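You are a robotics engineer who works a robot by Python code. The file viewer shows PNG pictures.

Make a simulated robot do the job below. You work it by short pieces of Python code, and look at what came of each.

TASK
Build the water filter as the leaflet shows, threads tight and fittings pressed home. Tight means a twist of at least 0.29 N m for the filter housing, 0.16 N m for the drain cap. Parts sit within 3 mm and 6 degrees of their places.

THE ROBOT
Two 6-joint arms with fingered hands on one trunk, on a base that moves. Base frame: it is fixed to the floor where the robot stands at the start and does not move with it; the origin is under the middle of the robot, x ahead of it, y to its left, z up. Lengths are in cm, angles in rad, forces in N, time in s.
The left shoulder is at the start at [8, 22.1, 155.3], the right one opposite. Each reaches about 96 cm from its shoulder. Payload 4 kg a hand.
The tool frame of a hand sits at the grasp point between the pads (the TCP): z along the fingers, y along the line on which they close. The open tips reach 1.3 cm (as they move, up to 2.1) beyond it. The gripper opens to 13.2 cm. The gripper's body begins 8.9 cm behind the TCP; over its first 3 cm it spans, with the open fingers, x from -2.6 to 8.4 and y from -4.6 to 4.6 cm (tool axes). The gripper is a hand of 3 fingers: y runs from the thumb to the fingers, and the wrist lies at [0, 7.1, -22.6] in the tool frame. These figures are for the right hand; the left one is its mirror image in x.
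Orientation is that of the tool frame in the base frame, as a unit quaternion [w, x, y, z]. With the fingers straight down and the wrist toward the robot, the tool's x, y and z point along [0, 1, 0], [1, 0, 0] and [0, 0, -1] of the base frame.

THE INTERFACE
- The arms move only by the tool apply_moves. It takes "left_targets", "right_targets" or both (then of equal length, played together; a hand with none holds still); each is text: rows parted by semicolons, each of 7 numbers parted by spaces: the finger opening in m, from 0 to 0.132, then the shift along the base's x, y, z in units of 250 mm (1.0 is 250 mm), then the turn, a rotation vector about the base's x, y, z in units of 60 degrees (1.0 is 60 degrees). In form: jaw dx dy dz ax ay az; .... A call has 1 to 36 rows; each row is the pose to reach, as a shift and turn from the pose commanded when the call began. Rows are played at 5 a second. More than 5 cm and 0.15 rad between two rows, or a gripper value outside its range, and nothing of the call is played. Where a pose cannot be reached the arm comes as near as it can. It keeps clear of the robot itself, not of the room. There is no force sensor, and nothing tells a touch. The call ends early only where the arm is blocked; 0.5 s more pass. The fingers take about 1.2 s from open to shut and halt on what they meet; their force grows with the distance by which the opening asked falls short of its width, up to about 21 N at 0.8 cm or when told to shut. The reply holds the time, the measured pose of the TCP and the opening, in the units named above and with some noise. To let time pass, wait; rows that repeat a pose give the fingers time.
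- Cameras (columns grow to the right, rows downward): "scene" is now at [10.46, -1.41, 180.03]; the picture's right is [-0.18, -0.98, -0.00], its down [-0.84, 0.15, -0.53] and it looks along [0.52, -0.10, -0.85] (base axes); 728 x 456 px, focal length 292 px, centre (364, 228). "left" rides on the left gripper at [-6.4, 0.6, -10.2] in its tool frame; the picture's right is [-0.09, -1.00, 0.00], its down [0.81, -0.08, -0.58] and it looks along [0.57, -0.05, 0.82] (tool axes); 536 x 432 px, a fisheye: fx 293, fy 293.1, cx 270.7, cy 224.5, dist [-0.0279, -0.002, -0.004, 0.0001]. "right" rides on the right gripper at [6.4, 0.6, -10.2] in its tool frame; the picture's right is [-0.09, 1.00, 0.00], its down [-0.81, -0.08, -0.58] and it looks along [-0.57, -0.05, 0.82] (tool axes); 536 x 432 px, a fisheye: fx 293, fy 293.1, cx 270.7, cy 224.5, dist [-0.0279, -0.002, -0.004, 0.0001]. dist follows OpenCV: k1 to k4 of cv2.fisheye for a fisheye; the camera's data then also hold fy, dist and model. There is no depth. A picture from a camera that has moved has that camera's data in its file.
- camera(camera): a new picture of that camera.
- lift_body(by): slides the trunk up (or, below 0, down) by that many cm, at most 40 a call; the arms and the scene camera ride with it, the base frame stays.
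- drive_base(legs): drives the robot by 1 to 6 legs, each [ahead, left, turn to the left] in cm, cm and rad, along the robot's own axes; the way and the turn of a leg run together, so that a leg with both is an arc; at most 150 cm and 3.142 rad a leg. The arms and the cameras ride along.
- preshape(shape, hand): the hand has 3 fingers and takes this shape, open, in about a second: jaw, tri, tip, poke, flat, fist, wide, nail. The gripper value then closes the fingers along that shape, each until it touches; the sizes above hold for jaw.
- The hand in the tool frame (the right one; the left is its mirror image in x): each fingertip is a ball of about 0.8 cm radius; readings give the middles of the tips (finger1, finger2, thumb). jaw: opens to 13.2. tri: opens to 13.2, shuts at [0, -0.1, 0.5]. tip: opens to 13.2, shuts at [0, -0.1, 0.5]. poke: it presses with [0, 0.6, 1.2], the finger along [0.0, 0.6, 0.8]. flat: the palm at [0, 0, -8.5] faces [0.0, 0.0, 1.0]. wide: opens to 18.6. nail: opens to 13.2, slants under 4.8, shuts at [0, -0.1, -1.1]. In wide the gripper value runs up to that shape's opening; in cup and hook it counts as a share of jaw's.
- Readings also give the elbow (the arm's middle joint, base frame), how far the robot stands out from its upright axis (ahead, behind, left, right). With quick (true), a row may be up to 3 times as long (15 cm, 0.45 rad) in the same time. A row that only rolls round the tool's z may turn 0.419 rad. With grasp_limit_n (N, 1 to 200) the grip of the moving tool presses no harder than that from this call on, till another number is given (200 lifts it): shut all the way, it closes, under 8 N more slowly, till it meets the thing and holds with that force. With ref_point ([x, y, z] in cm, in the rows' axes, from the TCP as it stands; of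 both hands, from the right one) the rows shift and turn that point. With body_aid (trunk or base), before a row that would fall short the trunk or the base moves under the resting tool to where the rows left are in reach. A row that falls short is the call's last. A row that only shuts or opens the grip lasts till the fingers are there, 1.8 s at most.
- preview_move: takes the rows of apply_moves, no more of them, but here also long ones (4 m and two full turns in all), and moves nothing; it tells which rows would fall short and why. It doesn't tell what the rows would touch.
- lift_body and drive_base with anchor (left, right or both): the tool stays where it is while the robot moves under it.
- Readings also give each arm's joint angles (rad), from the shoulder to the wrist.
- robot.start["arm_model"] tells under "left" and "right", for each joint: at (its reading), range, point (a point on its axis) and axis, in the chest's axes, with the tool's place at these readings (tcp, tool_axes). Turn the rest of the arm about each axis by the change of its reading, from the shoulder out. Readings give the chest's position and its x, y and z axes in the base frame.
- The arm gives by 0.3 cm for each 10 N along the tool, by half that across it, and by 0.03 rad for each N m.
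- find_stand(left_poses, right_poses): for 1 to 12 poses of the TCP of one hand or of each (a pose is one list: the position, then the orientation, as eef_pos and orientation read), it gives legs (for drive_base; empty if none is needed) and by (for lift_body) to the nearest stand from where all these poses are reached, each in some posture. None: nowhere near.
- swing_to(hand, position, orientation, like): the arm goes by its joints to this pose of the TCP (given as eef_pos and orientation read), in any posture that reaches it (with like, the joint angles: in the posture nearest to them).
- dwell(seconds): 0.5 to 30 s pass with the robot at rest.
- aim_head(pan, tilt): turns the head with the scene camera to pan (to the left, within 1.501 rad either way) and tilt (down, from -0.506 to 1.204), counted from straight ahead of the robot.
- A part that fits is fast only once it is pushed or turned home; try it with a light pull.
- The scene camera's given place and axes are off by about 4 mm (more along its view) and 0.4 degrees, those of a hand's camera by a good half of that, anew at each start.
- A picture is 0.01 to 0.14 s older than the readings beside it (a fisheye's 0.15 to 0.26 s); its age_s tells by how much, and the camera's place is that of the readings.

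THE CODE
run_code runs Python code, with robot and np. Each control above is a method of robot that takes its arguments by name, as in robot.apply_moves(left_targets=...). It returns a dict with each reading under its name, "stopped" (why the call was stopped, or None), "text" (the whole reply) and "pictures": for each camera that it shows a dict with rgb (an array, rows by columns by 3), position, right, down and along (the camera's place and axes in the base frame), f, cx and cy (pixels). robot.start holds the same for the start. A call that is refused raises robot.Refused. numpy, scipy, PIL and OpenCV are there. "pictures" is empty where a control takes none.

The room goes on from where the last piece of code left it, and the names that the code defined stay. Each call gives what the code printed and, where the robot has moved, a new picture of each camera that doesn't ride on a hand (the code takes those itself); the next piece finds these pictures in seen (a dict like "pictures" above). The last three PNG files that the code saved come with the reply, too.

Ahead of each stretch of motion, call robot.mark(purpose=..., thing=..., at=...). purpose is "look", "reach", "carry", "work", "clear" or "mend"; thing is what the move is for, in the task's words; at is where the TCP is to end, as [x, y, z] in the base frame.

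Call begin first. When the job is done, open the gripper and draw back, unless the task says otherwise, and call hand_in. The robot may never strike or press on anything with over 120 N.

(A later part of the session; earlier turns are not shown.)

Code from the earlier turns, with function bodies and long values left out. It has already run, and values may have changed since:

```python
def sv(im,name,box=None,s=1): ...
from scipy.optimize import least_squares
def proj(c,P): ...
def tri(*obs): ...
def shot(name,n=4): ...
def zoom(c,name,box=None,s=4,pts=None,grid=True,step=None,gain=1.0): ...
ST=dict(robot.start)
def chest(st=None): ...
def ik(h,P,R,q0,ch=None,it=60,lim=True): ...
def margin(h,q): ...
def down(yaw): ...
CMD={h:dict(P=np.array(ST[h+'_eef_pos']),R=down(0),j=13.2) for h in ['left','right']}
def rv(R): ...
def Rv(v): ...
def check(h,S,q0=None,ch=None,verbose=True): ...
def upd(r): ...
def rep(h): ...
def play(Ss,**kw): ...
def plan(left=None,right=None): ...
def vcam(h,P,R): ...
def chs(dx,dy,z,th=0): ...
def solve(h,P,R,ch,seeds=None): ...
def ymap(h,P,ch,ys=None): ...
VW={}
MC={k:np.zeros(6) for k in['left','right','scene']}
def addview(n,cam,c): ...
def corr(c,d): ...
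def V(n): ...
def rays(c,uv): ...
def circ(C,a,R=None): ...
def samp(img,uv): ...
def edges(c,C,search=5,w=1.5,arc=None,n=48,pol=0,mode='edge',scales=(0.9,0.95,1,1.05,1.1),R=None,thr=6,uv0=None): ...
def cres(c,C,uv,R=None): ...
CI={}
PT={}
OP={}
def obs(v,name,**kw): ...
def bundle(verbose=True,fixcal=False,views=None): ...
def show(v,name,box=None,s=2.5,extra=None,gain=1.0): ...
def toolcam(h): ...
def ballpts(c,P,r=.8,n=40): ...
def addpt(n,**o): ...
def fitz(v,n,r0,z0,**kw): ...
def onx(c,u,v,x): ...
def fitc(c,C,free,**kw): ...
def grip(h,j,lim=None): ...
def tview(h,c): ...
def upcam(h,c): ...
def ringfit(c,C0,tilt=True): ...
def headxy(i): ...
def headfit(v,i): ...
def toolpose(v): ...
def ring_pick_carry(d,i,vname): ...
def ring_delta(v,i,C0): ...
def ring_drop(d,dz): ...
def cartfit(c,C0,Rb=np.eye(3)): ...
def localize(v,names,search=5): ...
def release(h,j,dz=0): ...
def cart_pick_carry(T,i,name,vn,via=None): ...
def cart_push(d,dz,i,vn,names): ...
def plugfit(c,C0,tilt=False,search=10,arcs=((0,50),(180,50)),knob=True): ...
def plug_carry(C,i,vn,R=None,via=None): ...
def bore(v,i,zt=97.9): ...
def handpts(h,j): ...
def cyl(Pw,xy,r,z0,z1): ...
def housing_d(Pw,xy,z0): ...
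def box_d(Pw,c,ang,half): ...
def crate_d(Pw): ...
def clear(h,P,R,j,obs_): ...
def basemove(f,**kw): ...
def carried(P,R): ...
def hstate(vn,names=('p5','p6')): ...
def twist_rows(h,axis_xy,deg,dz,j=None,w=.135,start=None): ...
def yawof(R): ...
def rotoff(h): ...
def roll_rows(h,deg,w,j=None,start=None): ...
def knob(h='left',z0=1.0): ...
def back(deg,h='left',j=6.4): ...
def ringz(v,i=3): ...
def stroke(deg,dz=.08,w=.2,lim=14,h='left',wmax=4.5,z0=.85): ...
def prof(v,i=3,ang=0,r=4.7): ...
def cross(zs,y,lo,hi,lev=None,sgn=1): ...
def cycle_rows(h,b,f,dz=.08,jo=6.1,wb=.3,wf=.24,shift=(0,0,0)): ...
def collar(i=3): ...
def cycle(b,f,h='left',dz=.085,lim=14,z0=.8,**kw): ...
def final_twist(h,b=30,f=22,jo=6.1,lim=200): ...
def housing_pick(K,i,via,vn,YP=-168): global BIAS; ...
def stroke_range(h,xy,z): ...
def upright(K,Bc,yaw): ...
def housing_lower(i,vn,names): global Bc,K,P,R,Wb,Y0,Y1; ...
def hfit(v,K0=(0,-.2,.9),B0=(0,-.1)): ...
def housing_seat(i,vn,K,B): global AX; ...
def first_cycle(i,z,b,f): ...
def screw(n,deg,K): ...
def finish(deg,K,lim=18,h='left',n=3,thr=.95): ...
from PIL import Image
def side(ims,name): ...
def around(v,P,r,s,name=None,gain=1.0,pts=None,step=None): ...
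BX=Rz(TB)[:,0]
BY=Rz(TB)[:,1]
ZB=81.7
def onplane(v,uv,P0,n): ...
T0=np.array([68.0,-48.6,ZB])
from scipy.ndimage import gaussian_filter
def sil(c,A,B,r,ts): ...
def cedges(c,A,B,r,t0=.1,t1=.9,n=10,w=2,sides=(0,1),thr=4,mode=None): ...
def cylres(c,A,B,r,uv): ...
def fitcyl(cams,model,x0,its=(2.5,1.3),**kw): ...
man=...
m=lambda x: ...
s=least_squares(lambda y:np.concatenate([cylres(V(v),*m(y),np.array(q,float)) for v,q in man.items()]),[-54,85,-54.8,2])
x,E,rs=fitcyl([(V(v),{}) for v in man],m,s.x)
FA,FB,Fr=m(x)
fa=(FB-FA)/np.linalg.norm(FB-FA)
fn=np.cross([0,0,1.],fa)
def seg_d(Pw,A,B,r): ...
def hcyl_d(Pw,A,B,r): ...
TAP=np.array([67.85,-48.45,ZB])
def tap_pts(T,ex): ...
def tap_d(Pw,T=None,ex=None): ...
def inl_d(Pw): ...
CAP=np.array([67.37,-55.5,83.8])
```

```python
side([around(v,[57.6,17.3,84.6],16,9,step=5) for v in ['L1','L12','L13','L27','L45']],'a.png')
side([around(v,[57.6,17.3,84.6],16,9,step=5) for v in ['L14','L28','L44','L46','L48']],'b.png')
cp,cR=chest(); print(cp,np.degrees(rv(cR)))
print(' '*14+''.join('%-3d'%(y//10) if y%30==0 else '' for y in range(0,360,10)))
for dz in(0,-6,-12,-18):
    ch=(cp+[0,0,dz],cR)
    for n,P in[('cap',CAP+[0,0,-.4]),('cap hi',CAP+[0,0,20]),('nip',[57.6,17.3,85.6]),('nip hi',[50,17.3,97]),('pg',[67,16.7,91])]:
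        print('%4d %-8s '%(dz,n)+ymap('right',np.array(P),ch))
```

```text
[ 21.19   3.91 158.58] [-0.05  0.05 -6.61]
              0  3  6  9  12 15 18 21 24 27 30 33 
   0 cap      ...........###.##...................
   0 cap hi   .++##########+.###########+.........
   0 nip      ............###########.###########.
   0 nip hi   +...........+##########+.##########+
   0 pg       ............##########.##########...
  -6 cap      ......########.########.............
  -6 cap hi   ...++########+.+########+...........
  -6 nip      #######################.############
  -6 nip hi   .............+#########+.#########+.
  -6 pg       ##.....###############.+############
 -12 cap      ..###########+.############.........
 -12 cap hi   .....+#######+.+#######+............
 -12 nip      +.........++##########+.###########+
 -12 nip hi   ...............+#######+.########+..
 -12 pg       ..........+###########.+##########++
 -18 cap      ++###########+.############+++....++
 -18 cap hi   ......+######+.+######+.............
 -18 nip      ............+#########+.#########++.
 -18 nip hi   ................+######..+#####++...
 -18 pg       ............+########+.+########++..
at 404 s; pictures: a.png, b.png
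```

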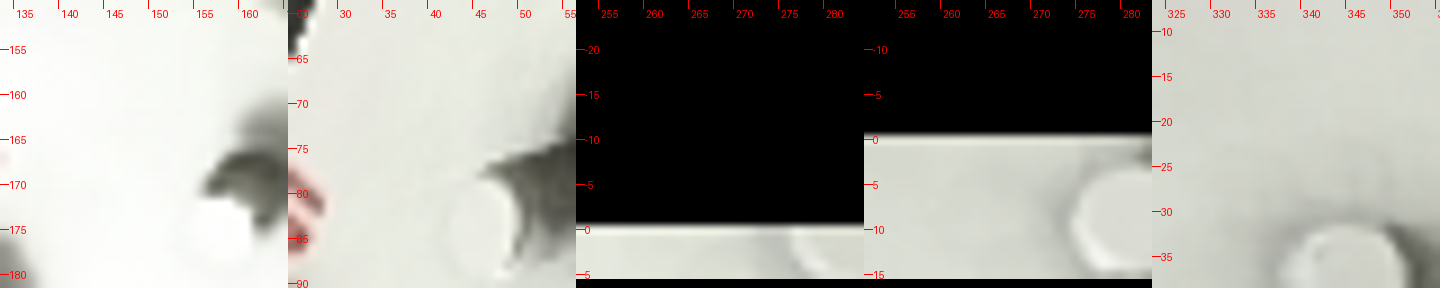

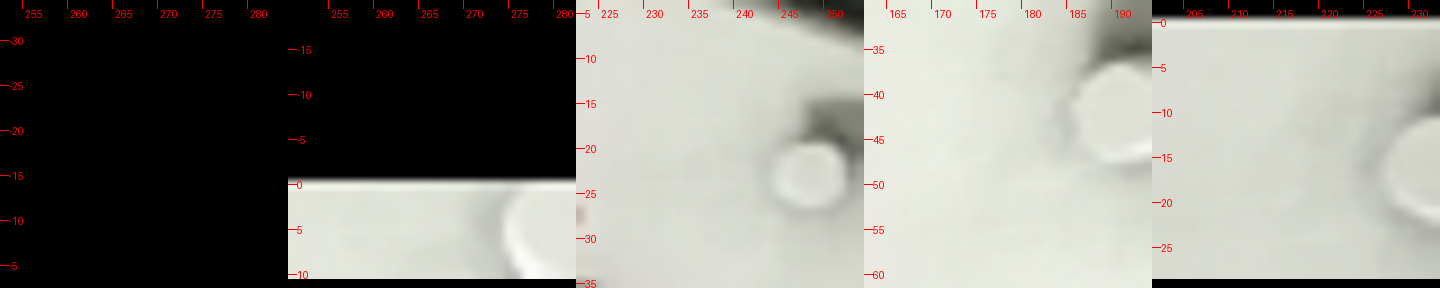

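```python
addpt('nip',L1=(158,174.8),L12=(46.5,83.5),L27=(280.3,9),L45=(345,36.7),L44=(248.3,22.7),L46=(191.5,42))
print(PT['nip'],[ (v,np.round(proj(V(v),PT['nip'])-q,1)) for (v,n),q in OP.items() if n=='nip'])
localize('L48',['p1','p2','pg'])
N=PT['nip']
for v in ['L1','L12','L27','L45','L44','L46','L47','L48']:
    print(v,fitc(V(v),np.r_[N,.55],[0,1,3],search=1,scales=(.9,1,1.1),thr=1.5,w=1.2))
vs=['L1','L12','L27','L45','L44','L46','L47','L48']
a=np.linspace(0,6.28,16)
def enh(v):
    c=dict(V(v)); c['rgb']=np.clip((c['rgb'].astype(float)-110)*1.8,0,255).astype(np.uint8); return c
def grid(ims,nc,name):
    w=max(i.width for i in ims); h=max(i.height for i in ims); O=Image.new('RGB',(w*nc,h*((len(ims)+nc-1)//nc)))
    for k,i in enumerate(ims): O.paste(i,((k%nc)*w,(k//nc)*h))
    O.save(name)
grid([around(enh(v),N-[0,0,.3],16,11,step=5,pts=proj(V(v),np.vstack([circ(np.r_[N,.55],a),circ(np.r_[N[:2],83.9,.55],a)]))) for v in vs],4,'a.png')
```

```text
[59.02 17.27 85.18] [('L1', array([ 0.4, -0.4])), ('L12', array([-0.5, -0. ])), ('L27', array([ 0.7, -0. ])), ('L45', array([-0.1,  0.2])), ('L44', array([-0.1,  0.2])), ('L46', array([-0.3,  0.5]))]
L48 VC [ 0.02 -0.03 -0.02  0.01  0.09 -0.18] {'p1': 0.05, 'p2': 0.11, 'pg': 0.12}
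L1 (array([59.04, 17.19, 85.18,  0.47]), 48, np.float64(0.14759921669251563))
L12 (array([59.08, 17.26, 85.18,  0.48]), 46, np.float64(0.17088963972634355))
L27 (array([59.05, 17.3 , 85.18,  0.58]), 48, np.float64(0.1770678477040416))
L45 (array([59.01, 17.32, 85.18,  0.6 ]), 48, np.float64(0.3166092627206681))
L44 (array([59.07, 17.27, 85.18,  0.56]), 48, np.float64(0.07005045184601844))
L46 (array([59.13, 17.29, 85.18,  0.6 ]), 48, np.float64(0.1898258422263638))
L47 (array([59.13, 17.29, 85.18,  0.59]), 48, np.float64(0.14673215422309638))
L48 (array([59.07, 17.31, 85.18,  0.57]), 45, np.float64(0.14056569384597847))
at 404 s; pictures: a.png
```

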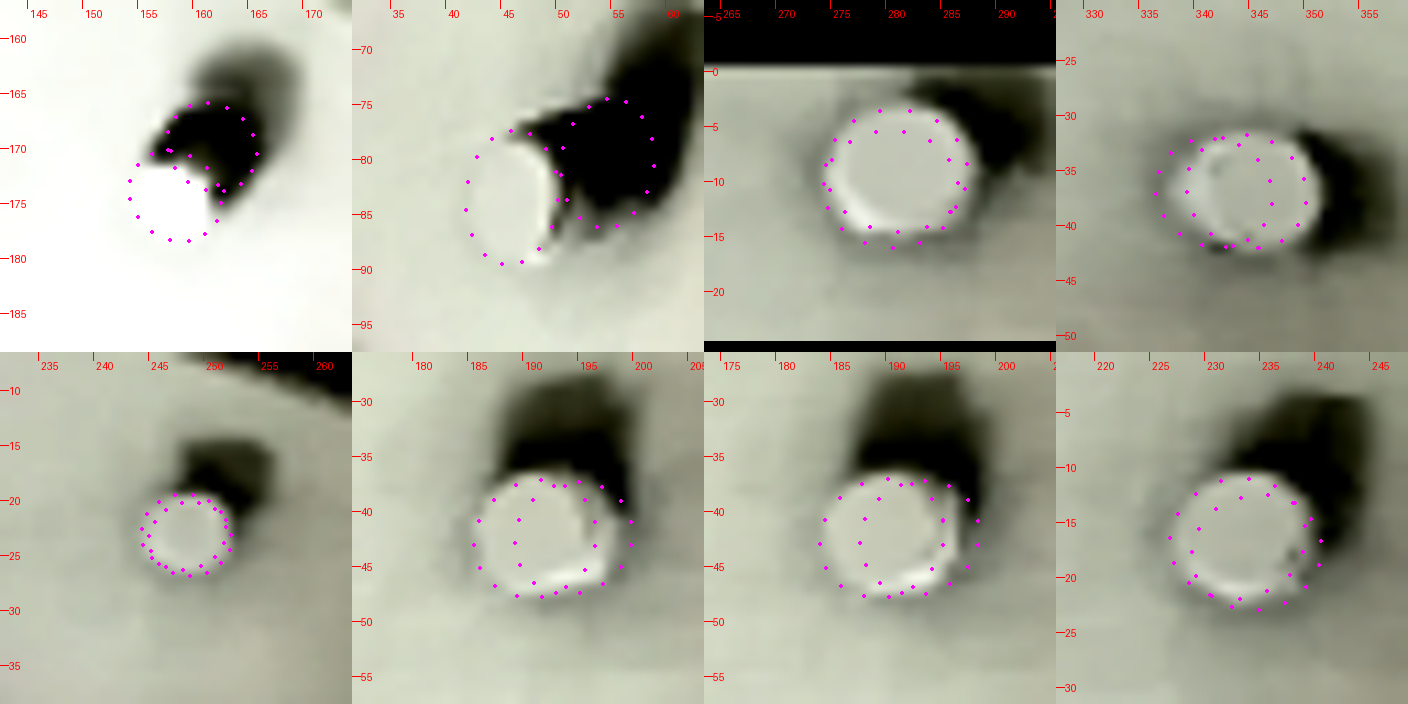

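```python
NIP=np.array([59.07,17.29,85.15])
grid([zoom(V(v),None,(250,150,536,432),2.6,gain=1.5) for v in ['R11','R14','R16','R18','R20','Rc5']],3,'a.png')
side([zoom(V('S7'),None,(460,225,570,330),7,gain=1.6),zoom(V('S7'),None,(255,230,345,330),7,gain=1.6)],'b.png')
for y in range(20,80,5): print(y,[round(float(clear('right',CAP+[0,0,-.4],down(y),3.8,[f])[0]),1) for f in(tap_d,inl_d)],end='; ')
```

```text
20 [-0.2, -0.6]; 25 [0.4, -0.3]; 30 [1.0, 0.0]; 35 [1.0, 0.4]; 40 [0.8, 0.7]; 45 [0.5, 1.1]; 50 [0.2, 1.5]; 55 [-0.0, 1.8]; 60 [-0.3, 2.2]; 65 [-0.5, 2.5]; 70 [-0.7, 2.8]; 75 [-0.8, 3.2];
at 404 s; pictures: b.png
```

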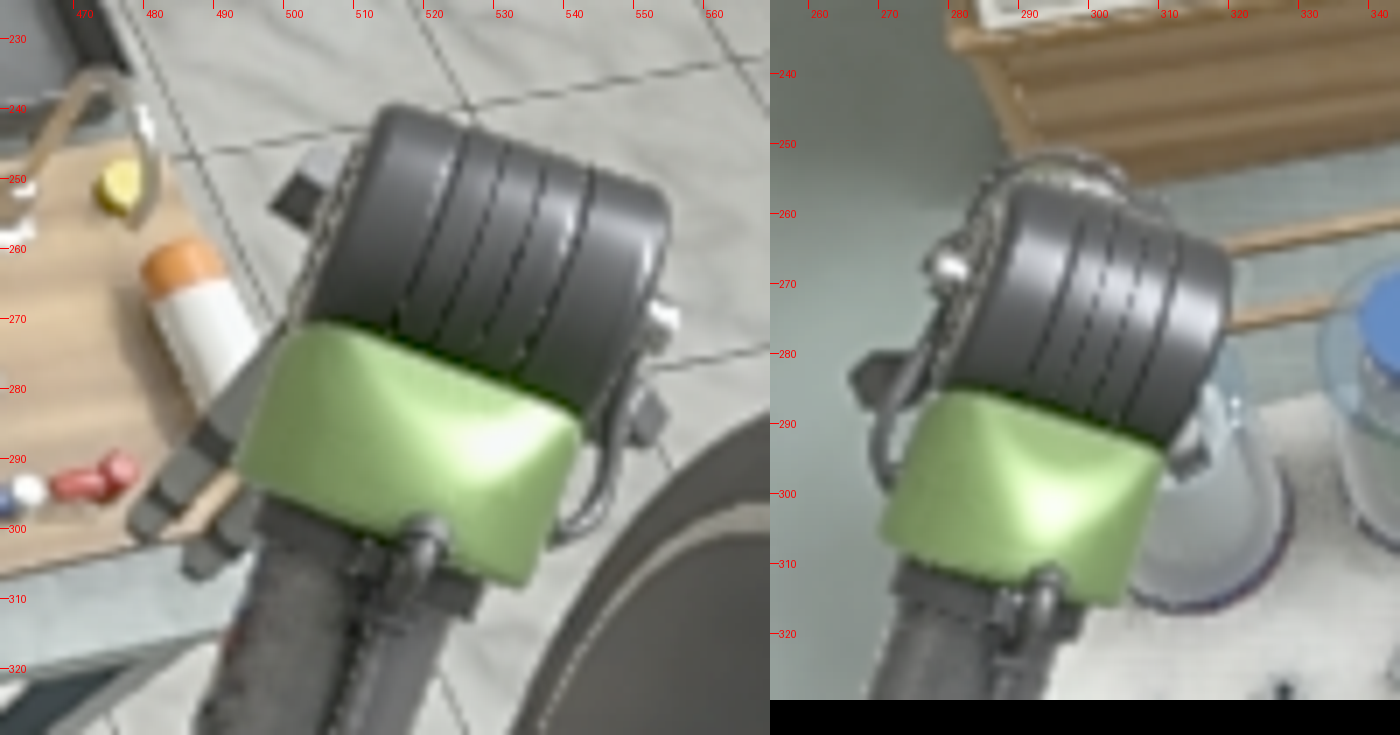

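```python
grid([zoom(V(v),None,None,.75,gain=1.5,grid=False) for v in ['R0','R1','R2','R3','R4','R5','R6','R7','R8','R9','R10','R11']],4,'a.png')
grid([zoom(V(v),None,None,.75,gain=1.5,grid=False) for v in ['L0','L1','L3','L5','L9','L12','L15','L21','R14','R16','R19','Rc5']],4,'b.png')
```

```text
at 404 s; pictures: a.png, b.png
```

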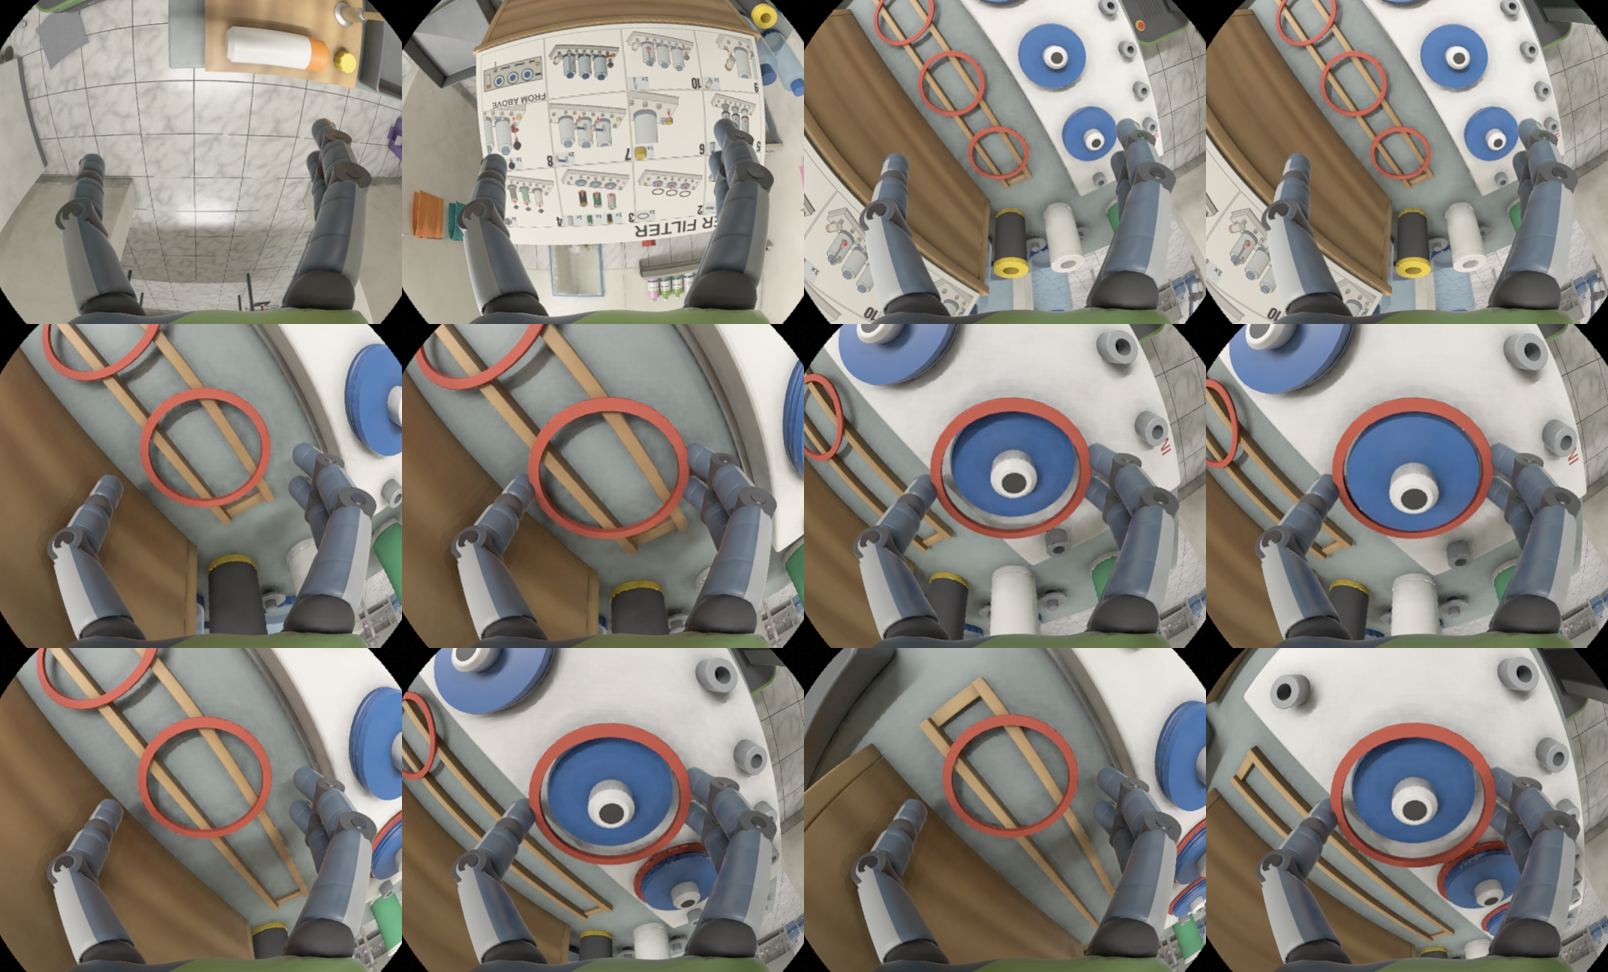

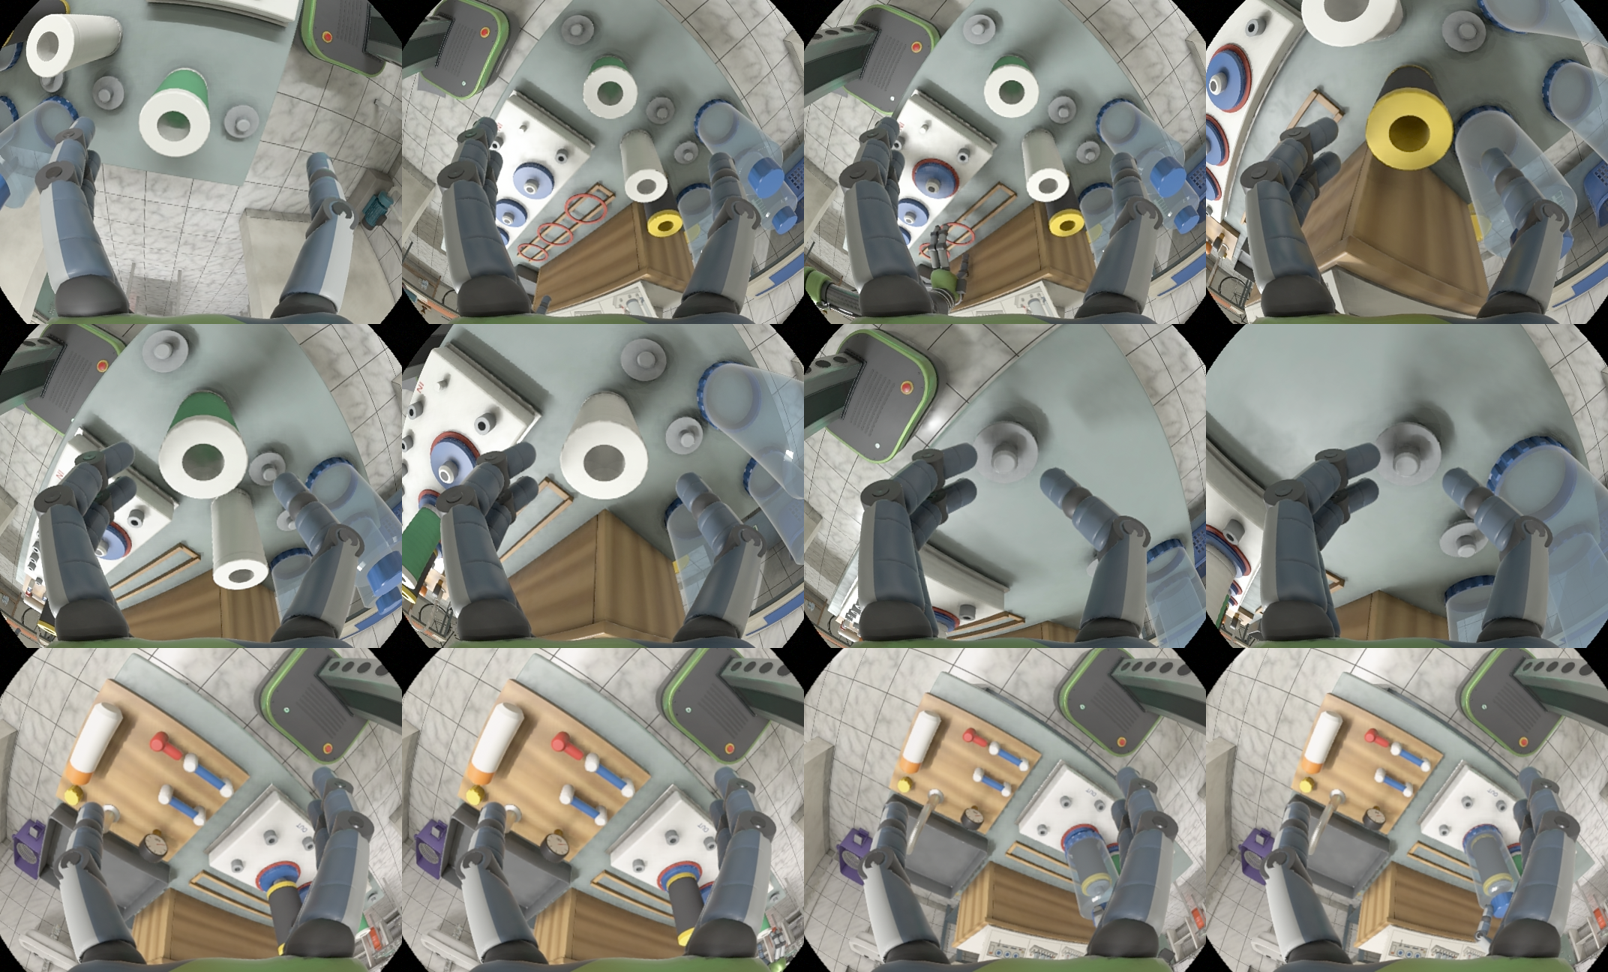

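```python
_hp=handpts
def handpts(h,j):
    S=_hp(h,j); s=1 if h=='right' else -1
    ex=[[s*x,y,z,1.0] for x in(5.5,7.4) for y in(-.4,1.6) for z in(-10.2,-12)]
    return np.vstack([S,ex])
def leanR(yaw,lx=0,ly=0):
    """tool down with heading yaw; its top leans by lx deg toward +x and ly deg toward +y (base)"""
    return Rv(np.radians([-ly,lx,0]))@down(yaw)
Pg=CAP+[0,0,-.45]
for lean in(0,4,8):
    res=[]
    for y in range(30,100,5):
        for d in(range(0,360,20) if lean else [0]):
            R=leanR(y,lean*np.cos(np.radians(d)),lean*np.sin(np.radians(d)))
            res.append((round(float(min(clear('right',Pg+[0,0,dz],R,3.8,[tap_d,inl_d])[0] for dz in(0,1.5,3))),2),y,d))
    res.sort(reverse=True); print(lean,res[:6])
hd=[lambda P,i=i:housing_d(P,headxy(i),84.3) for i in(1,2,3)]
print([ (y,round(float(clear('right',NIP+[0,0,.6],down(y),4.0,hd)[0]),1)) for y in range(-50,200,10)])
for dz in(-4,-6,-8,-10,-12):
    ch=(cp+[0,0,dz],cR); out=[]
    for P,ys in[(Pg,(40,50,60)),(Pg+[-1,-5,8],(50,60)),(NIP+[0,0,.6],(100,80,50,20,0,-20)),(NIP+[0,0,3.6],(100,80,50))]:
        for y in ys:
            q=solve('right',P,down(y),ch); out.append('%d:%s'%(y,'--' if q is None else '%.2f/%.2f'%(q[3],q[5])))
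        out.append('|')
    print(dz,' '.join(out))
```

```text
0 [(0.51, 40, 0), (0.47, 45, 0), (0.36, 35, 0), (0.21, 50, 0), (-0.01, 30, 0), (-0.05, 55, 0)]
4 [(1.09, 50, 280), (1.04, 50, 260), (1.03, 50, 300), (0.95, 50, 240), (0.91, 50, 320), (0.86, 45, 280)]
8 [(1.41, 50, 300), (1.38, 50, 280), (1.3, 50, 260), (1.26, 45, 280), (1.22, 50, 320), (1.22, 45, 300)]
[(-50, -1.1), (-40, -0.9), (-30, -0.5), (-20, 0.1), (-10, 0.8), (0, 1.5), (10, 1.7), (20, 2.0), (30, 2.1), (40, 2.1), (50, 2.0), (60, 2.0), (70, 2.0), (80, 1.6), (90, 1.3), (100, 0.6), (110, 0.0), (120, -0.3), (130, -0.3), (140, 0.0), (150, 0.6), (160, 1.3), (170, 1.6), (180, 0.4), (190, -0.8)]
-4 40:-- 50:-- 60:-- | 50:0.62/-1.36 60:0.74/-1.29 | 100:0.60/-1.68 80:0.37/-1.69 50:-- 20:0.25/-1.65 0:0.55/-1.69 -20:0.74/-1.61 | 100:0.82/-1.81 80:0.70/-1.89 50:0.60/-1.92 |
-6 40:-- 50:-- 60:0.44/-1.16 | 50:0.75/-1.43 60:0.85/-1.35 | 100:0.75/-1.77 80:0.62/-1.84 50:0.50/-1.86 20:0.59/-1.85 0:0.72/-1.79 -20:0.86/-1.69 | 100:0.92/-1.88 80:0.82/-1.97 50:-- |
-8 40:-- 50:0.51/-1.32 60:0.66/-1.26 | 50:0.86/-1.49 60:0.94/-1.40 | 100:0.87/-1.85 80:0.76/-1.93 50:0.68/-1.98 20:0.74/-1.94 0:0.84/-1.87 -20:0.97/-1.75 | 100:1.01/-1.94 80:-- 50:-- |
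-10 40:0.56/-1.47 50:0.69/-1.41 60:0.79/-1.33 | 50:0.94/-1.54 60:1.02/-1.46 | 100:0.97/-1.91 80:0.88/-2.01 50:-- 20:-- 0:0.95/-1.94 -20:1.06/-1.81 | 100:1.09/-2.00 80:-- 50:-- |
-12 40:0.71/-1.55 50:0.81/-1.48 60:0.90/-1.39 | 50:1.02/-1.59 60:1.09/-1.50 | 100:1.06/-1.97 80:-- 50:-- 20:-- 0:1.03/-2.00 -20:1.13/-1.86 | 100:-- 80:-- 50:-- |
at 404 s; pictures: none, as the robot has not moved
```

```python
def inl_d(Pw): return np.minimum(hcyl_d(Pw,FA+fa*(51.7-52.5),FA+fa*(62.25-52.5),2.02),hcyl_d(Pw,FA+fa*(51.1-52.5),FA+fa*(62.8-52.5),1.7))
Pg=CAP+[0,0,-.2]
print([(y,[round(float(min(clear('right',Pg+[0,0,dz],down(y),3.5,[f])[0] for dz in(0,2,4))),1) for f in(tap_d,inl_d)]) for y in range(24,52,4)])
KP={'cap':(Pg,down(38)),'nip85':(NIP+[0,0,3],down(85)),'nip40':(NIP+[0,0,1.5],down(40)),'nip-5':(NIP+[0,0,1],down(-5)),
'jA':([59.3,-39.2,84.6],leanR(-5.5,-25)),'jB':([53.3,-38.6,88],leanR(-5.5,-25)),'j23':([55.3,3.3,91],leanR(-4.4,-25)),'j45':([54.35,-8.7,91],leanR(-4.4,-25)),
'gauge':([67,-39.6,86.5],down(-5.5)),'gauge+':([67,-39.6,90.5],down(-5.5)),'pg':([67,16.7,90.3],down(-4.4)),'pg+':([67,16.7,93.3],down(-4.4)),
'val':([52.5,-46.5,88],leanR(-5.5,-25)),'p1':([55.95,12.25,91],leanR(-4.4,-25)),'inl':([56.9,-54.4,85.4],leanR(84.5,0,-22)),'pf':([60.3,-25.15,92],leanR(85.6,0,-22))}
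def mark_(h,P,R,ch):
    q=solve(h,np.array(P,float),R,ch,seeds=[[0,.5,0,1,a,-1.3,b] for a,b in[(-.5,-1.8),(.5,1.8),(0,0)]])
    return '.' if q is None else ('s' if q[3]<.45 else '#' if margin(h,q)>.1 else '+')
for dy in(0,-6):
    print('base left',dy,'trunk 0,-2,...,-20')
    for n,(P,R) in KP.items(): print('  %-7s'%n,''.join(mark_('right',P,R,(cp+cR@[0,dy,0]+[0,0,dz],cR)) for dz in range(0,-21,-2)))
```

```text
[(24, [-1.1, 0.0]), (28, [-1.0, 0.3]), (32, [-0.8, 0.6]), (36, [-0.6, 0.8]), (40, [-0.5, 1.1]), (44, [-0.3, 1.4]), (48, [-0.1, 1.7])]
base left 0 trunk 0,-2,...,-20
  cap     .....######
  nip85   .##++......
  nip40   ..s++......
  nip-5   .s###++....
  jA      #######++..
  jB      #####++....
  j23     #####++....
  j45     ####++.....
  gauge   .#++.......
  gauge+  ++.........
  pg      ...##+.....
  pg+     .s#++......
  val     ######++...
  p1      ######++...
  inl     ###########
  pf      ########++.
base left -6 trunk 0,-2,...,-20
  cap     ...########
  nip85   ....s++....
  nip40   ......+....
  nip-5   ....s###++.
  jA      ######++...
  jB      #####++....
  j23     #####++....
  j45     ####++.....
  gauge   ##+........
  gauge+  +..........
  pg      ......s#+..
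  pg+     .....#++...
  val     #####++....
  p1      #######++..
  inl     ###########
  pf      #######++..
at 404 s; pictures: none, as the robot has not moved
```

```python
def dens(P,n=4): return np.vstack([a+(b-a)*t for a,b in zip(P[:-1],P[1:]) for t in np.linspace(0,1,n,endpoint=False)]+[P[-1]])
TP=dens(tap_pts(TAP,BX),2)
side([around('R27',[65,-48.2,92],(35,55),6,pts=proj(V('R27'),TP)),around('S7',[65,-48.2,92],(20,24),13,pts=proj(V('S7'),TP),step=5),around('L33',[64,-48.3,96],(28,32),9,pts=proj(V('L33'),TP))],'a.png')
res=[]
for lean in(0,3,5):
  for y in range(38,66,4):
    for d in((260,280,300,320) if lean else [0]):
        R=leanR(y,lean*np.cos(np.radians(d)),lean*np.sin(np.radians(d)))
        cs=[min(clear('right',Pg+o,R,3.4,[f])[0] for o in([0,0,0],[0,0,1.7],[0,-1,3],[0,-3,5])) for f in(tap_d,inl_d)]
        res.append((lean,round(float(min(cs)),2),y,d,np.round(cs,1)))
for l in(0,3,5): print(sorted([r for r in res if r[0]==l],key=lambda r:-r[1])[:3])
print([(y,[round(float(min(clear('right',Pg+[0,0,dz],down(y),3.4,[f])[0] for dz in(0,2,4,8,12))),1) for f in(tap_d,inl_d)]) for y in range(225,250,4)])
```

```text
[(0, 0.81, 38, 0, array([0.8, 1. ])), (0, 0.74, 42, 0, array([0.7, 1.3])), (0, 0.52, 46, 0, array([0.5, 1.5]))]
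[(3, 1.37, 46, 300, array([1.4, 1.6])), (3, 1.34, 46, 280, array([1.3, 1.6])), (3, 1.33, 46, 320, array([1.3, 1.6]))]
[(5, 1.52, 46, 300, array([1.5, 1.7])), (5, 1.5, 46, 280, array([1.5, 1.6])), (5, 1.48, 46, 320, array([1.5, 1.7]))]
[(225, [1.9, 0.4]), (229, [1.7, 0.7]), (233, [1.6, 0.9]), (237, [1.3, 1.2]), (241, [1.0, 1.5]), (245, [0.7, 1.7]), (249, [0.4, 2.0])]
at 404 s; pictures: a.png
```

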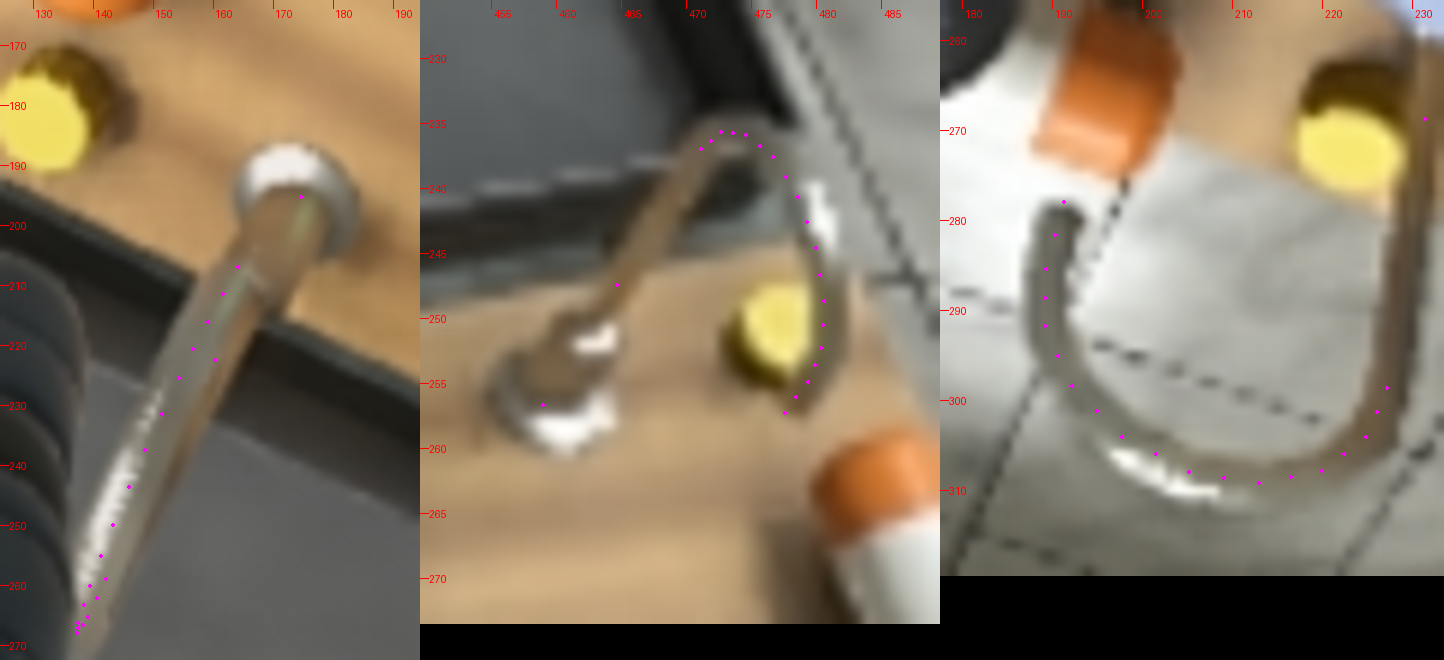

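```python
best=[]
for x in(46,50,54,58):
  for y in(36,40):
    for yw in(-120,-130,-140,-150):
        P=np.array([x,y,105.]); R=down(yw); q,e=ik('left',P,R,ST['left_joint angles'],it=100)
        if e>1e-3: continue
        c=vcam('left',P-[0,0,6],R); uv=proj(c,np.array([NIP,CI['pg'][:3],CI['p1'][:3]]))
        print(x,y,yw,'margin %.2f'%margin('left',q),uv.round(0).tolist())
```

```text
46 36 -120 margin 0.17 [[179.0, 284.0], [209.0, 323.0], [135.0, 280.0]]
46 36 -130 margin 0.16 [[209.0, 295.0], [244.0, 329.0], [165.0, 296.0]]
46 40 -120 margin 0.20 [[156.0, 292.0], [187.0, 328.0], [116.0, 287.0]]
46 40 -130 margin 0.00 [[187.0, 305.0], [223.0, 337.0], [148.0, 305.0]]
50 36 -120 margin 0.22 [[160.0, 263.0], [193.0, 307.0], [115.0, 258.0]]
50 36 -130 margin 0.21 [[186.0, 276.0], [225.0, 315.0], [142.0, 278.0]]
50 36 -140 margin 0.15 [[215.0, 285.0], [258.0, 319.0], [172.0, 293.0]]
50 40 -120 margin 0.24 [[137.0, 271.0], [170.0, 313.0], [97.0, 267.0]]
50 40 -130 margin 0.17 [[166.0, 287.0], [204.0, 323.0], [126.0, 288.0]]
54 36 -120 margin 0.28 [[139.0, 238.0], [175.0, 288.0], [95.0, 234.0]]
54 36 -130 margin 0.27 [[163.0, 255.0], [205.0, 298.0], [119.0, 257.0]]
54 36 -140 margin 0.24 [[188.0, 268.0], [236.0, 305.0], [146.0, 276.0]]
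54 40 -120 margin 0.31 [[117.0, 249.0], [152.0, 295.0], [78.0, 245.0]]
54 40 -130 margin 0.28 [[143.0, 268.0], [184.0, 308.0], [104.0, 269.0]]
54 40 -140 margin 0.03 [[171.0, 283.0], [217.0, 317.0], [133.0, 290.0]]
58 36 -120 margin 0.36 [[118.0, 211.0], [155.0, 266.0], [75.0, 209.0]]
58 36 -130 margin 0.34 [[138.0, 232.0], [182.0, 280.0], [96.0, 235.0]]
58 36 -140 margin 0.29 [[161.0, 249.0], [211.0, 290.0], [120.0, 258.0]]
58 36 -150 margin 0.05 [[185.0, 262.0], [241.0, 296.0], [147.0, 277.0]]
58 40 -120 margin 0.38 [[97.0, 224.0], [133.0, 274.0], [58.0, 221.0]]
58 40 -130 margin 0.34 [[120.0, 247.0], [162.0, 291.0], [82.0, 249.0]]
58 40 -140 margin 0.12 [[145.0, 266.0], [193.0, 303.0], [109.0, 273.0]]
at 404 s; pictures: none, as the robot has not moved
```

```python
RC=leanR(45,3*np.cos(np.radians(295)),3*np.sin(np.radians(295)))
c=CMD['left']; L1_=[dict(P=c['P']+[0,0,7],v=2.5,b=2,j=8.5),dict(P=[55,38,106],R=down(-138),j=13)]
R1_=[dict(P=[64.5,-62,105],R=RC,j=3.4,v=2.6)]
robot.mark(purpose='clear',thing='filter housing',at=[55,38,106])
grip('left',7.2)
Ss=plan(left=L1_,right=R1_); check('left',Ss['left']); check('right',Ss['right'])
print(min(clear('left',P,R,j,hd+[crate_d])[0] for P,R,j in Ss['left']),min(clear('right',P,R,j,hd+[tap_d,inl_d])[0] for P,R,j in Ss['right']))
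P,R,j=Ss['right'][-1]; print(min(clear('right',P-[0,0,d],R,j,[tap_d,inl_d])[0] for d in range(13)))
```

```text
left at [ 65.15   8.51 102.44] off [0.05 0.08 0.13] rot off deg [-0.48 -0.04  0.17] grip 7.25 q [-0.46 -0.17  1.97 -0.47 -1.27 -2.38]
tips [[-1.11, 4.45, 0.48], [1.25, 4.44, 0.59], [0.02, -4.56, 0.37]]
left 12 rows; margin 0.19 err 0.0001 max dq 0.17 elbow z min 121 q [ 0.54 -0.47  2.3  -0.22 -1.16 -2.81]
right 12 rows; margin 0.17 err 0.0001 max dq 0.18 elbow z min 121 q [ 0.61  0.61  1.   -0.68 -1.67 -1.58]
1.0796693704447518 5.968555888161001
6.821217440300357
at 406 s; pictures: scene
```

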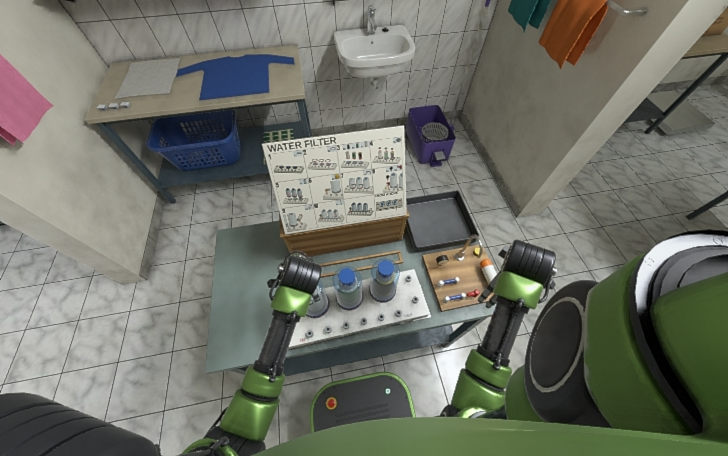

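```python
addview('R28','right',shot('right',10)); addview('L49','left',shot('left',8))
for v in['R26','Rc5','R27','R28']:
    print(v,[np.round(fitc(V(v),CI[n],[0,1],search=3,pol=1,scales=(1,),w=1.5)[0][:2]-CI[n][:2],2) for n in['pf1','pf2','p6']])
for v in['L47','L48','L49']:
    cc=corr(VW[v][1],MC['left']); print(v,[np.round(fitc(cc,CI[n],[0,1],search=3,pol=1,scales=(1,),w=1.5)[0][:2]-CI[n][:2],2) for n in['p1','p2','pg']])
robot.mark(purpose='reach',thing='drain cap',at=[67.4,-55.5,83.6])
play(Ss)
basemove(robot.lift_body,by=-12)
addview('R29','right',shot('right',8)); addview('L50','left',shot('left',8))
sv(V('R29'),'a.png',s=2); sv(V('L50'),'b.png',s=2)
```

```text
R26 [array([-0., -0.]), array([-0., -0.]), array([ 0.01, -0.01])]
Rc5 [array([-0.01, -0.01]), array([0.02, 0.01]), array([-0., -0.])]
R27 [array([-0.  , -0.01]), array([ 0.03, -0.01]), array([-0.02,  0.02])]
R28 [array([0.06, 0.03]), array([0.1 , 0.02]), array([0.04, 0.07])]
L47 [array([-0.02,  0.05]), array([-0.09,  0.05]), array([ 0.02, -0.05])]
L48 [array([-0.  , -0.01]), array([-0.05, -0.  ]), array([ 0.02, -0.07])]
L49 [array([0. , 0.1]), array([0.  , 0.09]), array([0.02, 0.13])]
STOPPED: None clock: 409.4
left_eef_pos: [56.74, 33.42, 106.54]
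left_orientation: [0.001, 0.895, -0.445, 0.003]
left_grip_width: 12.91
left_shape: jaw
left_fingertips: [[-1.21, 7.15, 0.52], [1.19, 7.18, 0.56], [0.1, -7.31, 0.41]]
left_joint angles: [0.337, -0.487, 0.0, 2.328, -0.284, -1.199, -2.698]
left_elbow: [17.57, 21.9, 123.74]
left hand out of reach, approached as far as the arm can: row 11 (row 11: the arm would meet the robot's body; short by 3.6 cm and 0.07 rad)
right_eef_pos: [63.9, -61.48, 105.2]
right_orientation: [-0.022, 0.364, 0.931, 0.02]
right_grip_width: 3.76
right_shape: jaw
right_fingertips: [[1.18, 2.77, 0.52], [-1.23, 2.68, 0.43], [0.02, -2.7, 0.44]]
right_joint angles: [0.618, 0.559, 0.0, 1.101, -0.681, -1.688, -1.651]
right_elbow: [43.69, -34.37, 128.7]
left joints allow a turn about the tool's z of: [0.0, -1.222]
right joints allow a turn about the tool's z of: [0.698, -1.222]
trunk travel left (down, up): [-83.8, 0.2]
robot x, y, heading: [20.87, 4.01, -0.11]
stands out: [61.5, 29.0, 40.1, 66.4]
chest position: [21.26, 3.73, 158.61]
chest axes: [[0.9933, -0.1154, -0.0015], [0.1154, 0.9933, 0.0008], [0.0014, -0.001, 1.0]]
head pan, tilt: [-0.183, 1.011]
left at [ 56.74  33.42 106.54] off [ 1.74 -4.58  0.54] rot off deg [-0.24 -0.27 -4.87] grip 12.91 q [ 0.34 -0.49  2.33 -0.28 -1.2  -2.7 ]
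right at [ 63.9  -61.48 105.2 ] off [-0.6   0.52  0.2 ] rot off deg [0.39 0.13 2.29] grip 3.76 q [ 0.62  0.56  1.1  -0.68 -1.69 -1.65]
[20.87, 4.01, -0.11] [21.36, 3.74, 156.31] [-81.6, 2.4]
left at [ 56.78  33.35 104.37] off [0.1  0.05 0.03] rot off deg [-0.09 -0.21 -4.87] grip 12.91 q [ 0.34 -0.48  2.33 -0.28 -1.2  -2.7 ]
right at [ 64.01 -61.54 102.98] off [ 0.08 -0.08  0.05] rot off deg [0.39 0.13 2.29] grip 3.76 q [ 0.62  0.56  1.1  -0.68 -1.69 -1.65]
at 410 s; pictures: scene, a.png, b.png
```

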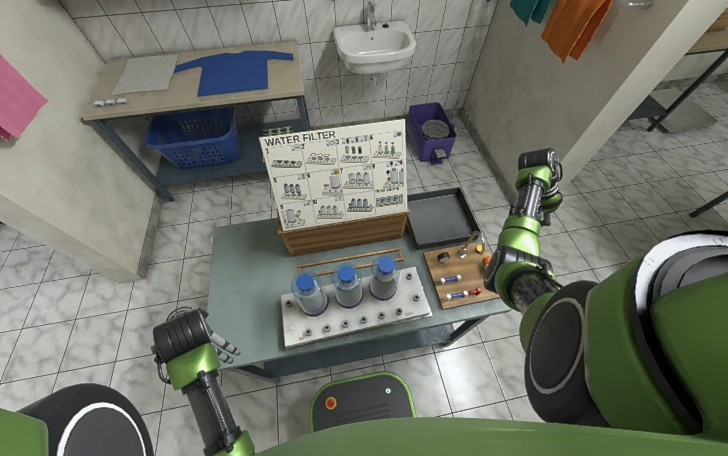

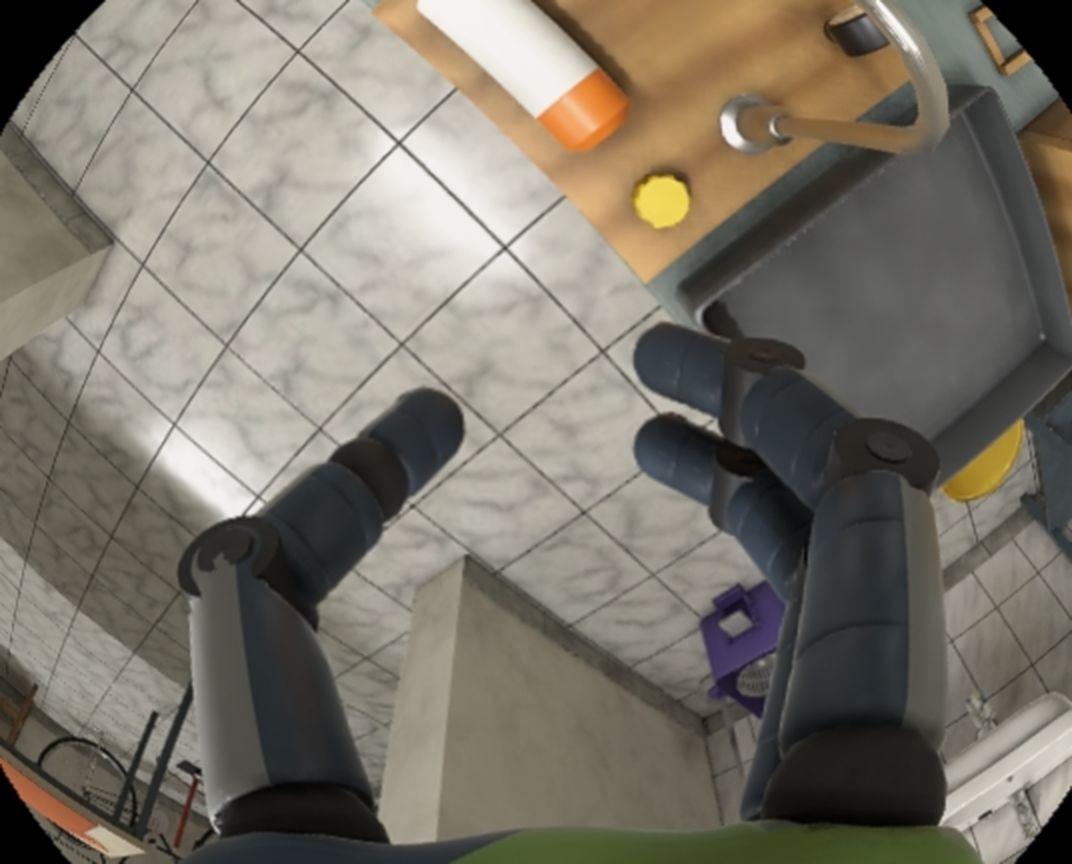

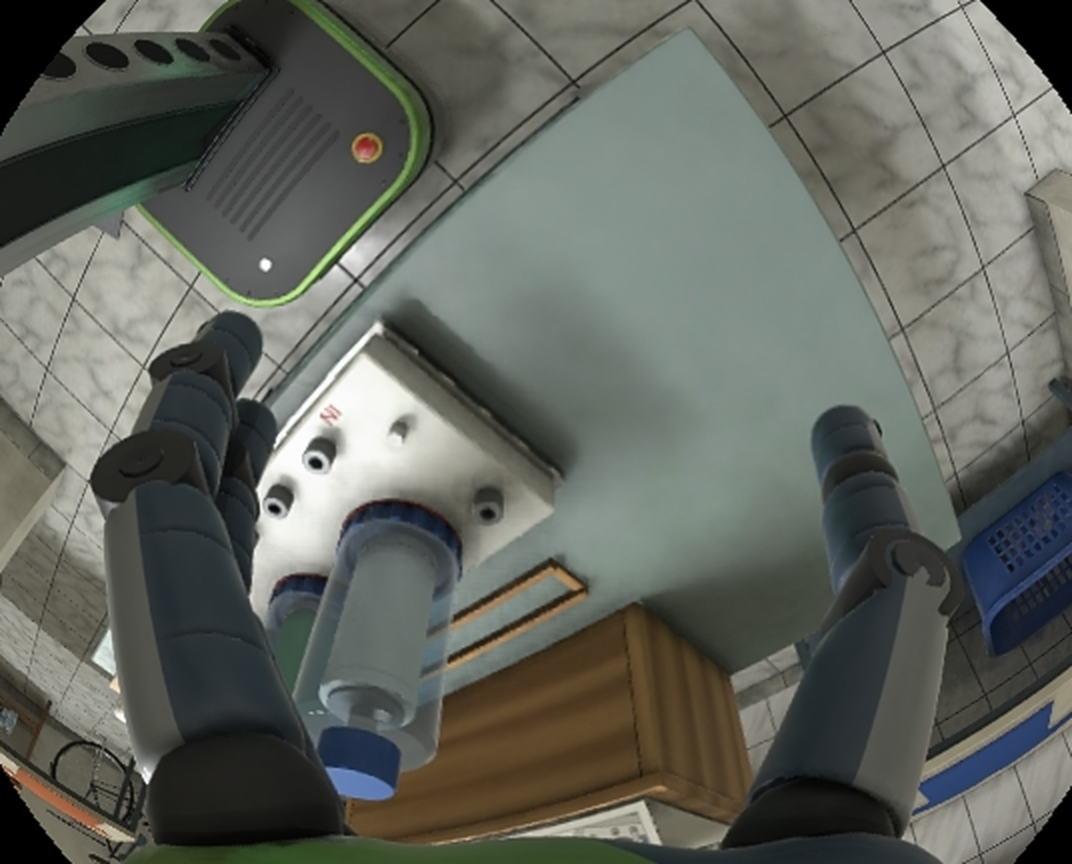

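```python
print(ST['text']); print(len(Ss['right']),[ (np.round(P,2),round(yawof(R),1),round(j,2)) for P,R,j in Ss['right'][-3:]])
for v in['R29','L50']: print(toolpose(v)[0],yawof(toolpose(v)[1]))
```

```text
clock: 0.0
left_eef_pos: [63.6, 30.6, 98.57]
left_orientation: [0.0, 0.708, 0.707, -0.001]
left_grip_width: 13.18
left_shape: jaw
left_fingertips: [[-1.23, 7.38, 0.48], [1.19, 7.38, 0.55], [-0.01, -7.53, 0.45]]
left_joint angles: [0.138, 0.846, 0.0, 0.482, -0.098, -2.019, -0.147]
left_elbow: [38.28, 26.22, 133.53]
right_eef_pos: [48.01, -59.58, 98.37]
right_orientation: [-0.002, 0.707, 0.707, -0.001]
right_grip_width: 13.19
right_shape: jaw
right_fingertips: [[1.14, 7.38, 0.55], [-1.11, 7.41, 0.47], [0.02, -7.54, 0.39]]
right_joint angles: [0.675, 0.667, 0.0, 0.813, -0.459, -2.012, -0.759]
right_elbow: [28.42, -38.31, 128.03]
trunk travel left (down, up): [-80.5, 3.5]
robot x, y, heading: [-0.07, 0.19, 0.002]
stands out: [76.6, 29.0, 35.0, 65.2]
chest position: [0.51, -0.1, 155.21]
chest axes: [[1.0, 0.0, -0.0034], [0.0, 1.0, 0.0008], [0.0034, -0.0008, 1.0]]
head pan, tilt: [-0.183, 1.011]
12 [(array([ 62.52, -59.54, 105.61]), np.float64(54.0), np.float64(4.56)), (array([ 63.97, -61.35, 105.16]), np.float64(47.4), np.float64(3.71)), (array([ 64.5, -62. , 105. ]), np.float64(45.0), np.float64(3.4))]
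[ 64.12 -61.8  102.88] 47.3709240358863
[ 56.86  33.45 104.43] -142.94250367344665
at 410 s; pictures: none, as the robot has not moved
```

```python
_upd=upd
def upd(r):
    global LAST
    LAST=r; return _upd(r)
def odd(r=None):
    t=(r or LAST)['text']; keys=[k for k in ST]+['pictures']
    return [l for l in t.split('\n') if not any(l.startswith(k+':') for k in keys)]
CMD['right']['R']=Ss['right'][-2][1]; CMD['right']['j']=Ss['right'][-2][2]
CMD['left']['R']=down(-142.9)
r=basemove(robot.lift_body,by=-9.7); print(odd())
```

```text
[20.87, 4.01, -0.11] [21.35, 3.75, 156.31] [-81.3, 2.7]
left at [ 56.68  33.25 104.21] off [0.1  0.05 0.03] rot off deg [-0.26 -0.26  0.03] grip 12.91 q [ 0.34 -0.49  2.33 -0.29 -1.2  -2.7 ]
right at [ 64.   -61.71 102.75] off [ 0.08 -0.08  0.05] rot off deg [ 0.43  0.23 -0.12] grip 3.76 q [ 0.62  0.56  1.09 -0.68 -1.68 -1.65]
[]
at 411 s; pictures: scene
```

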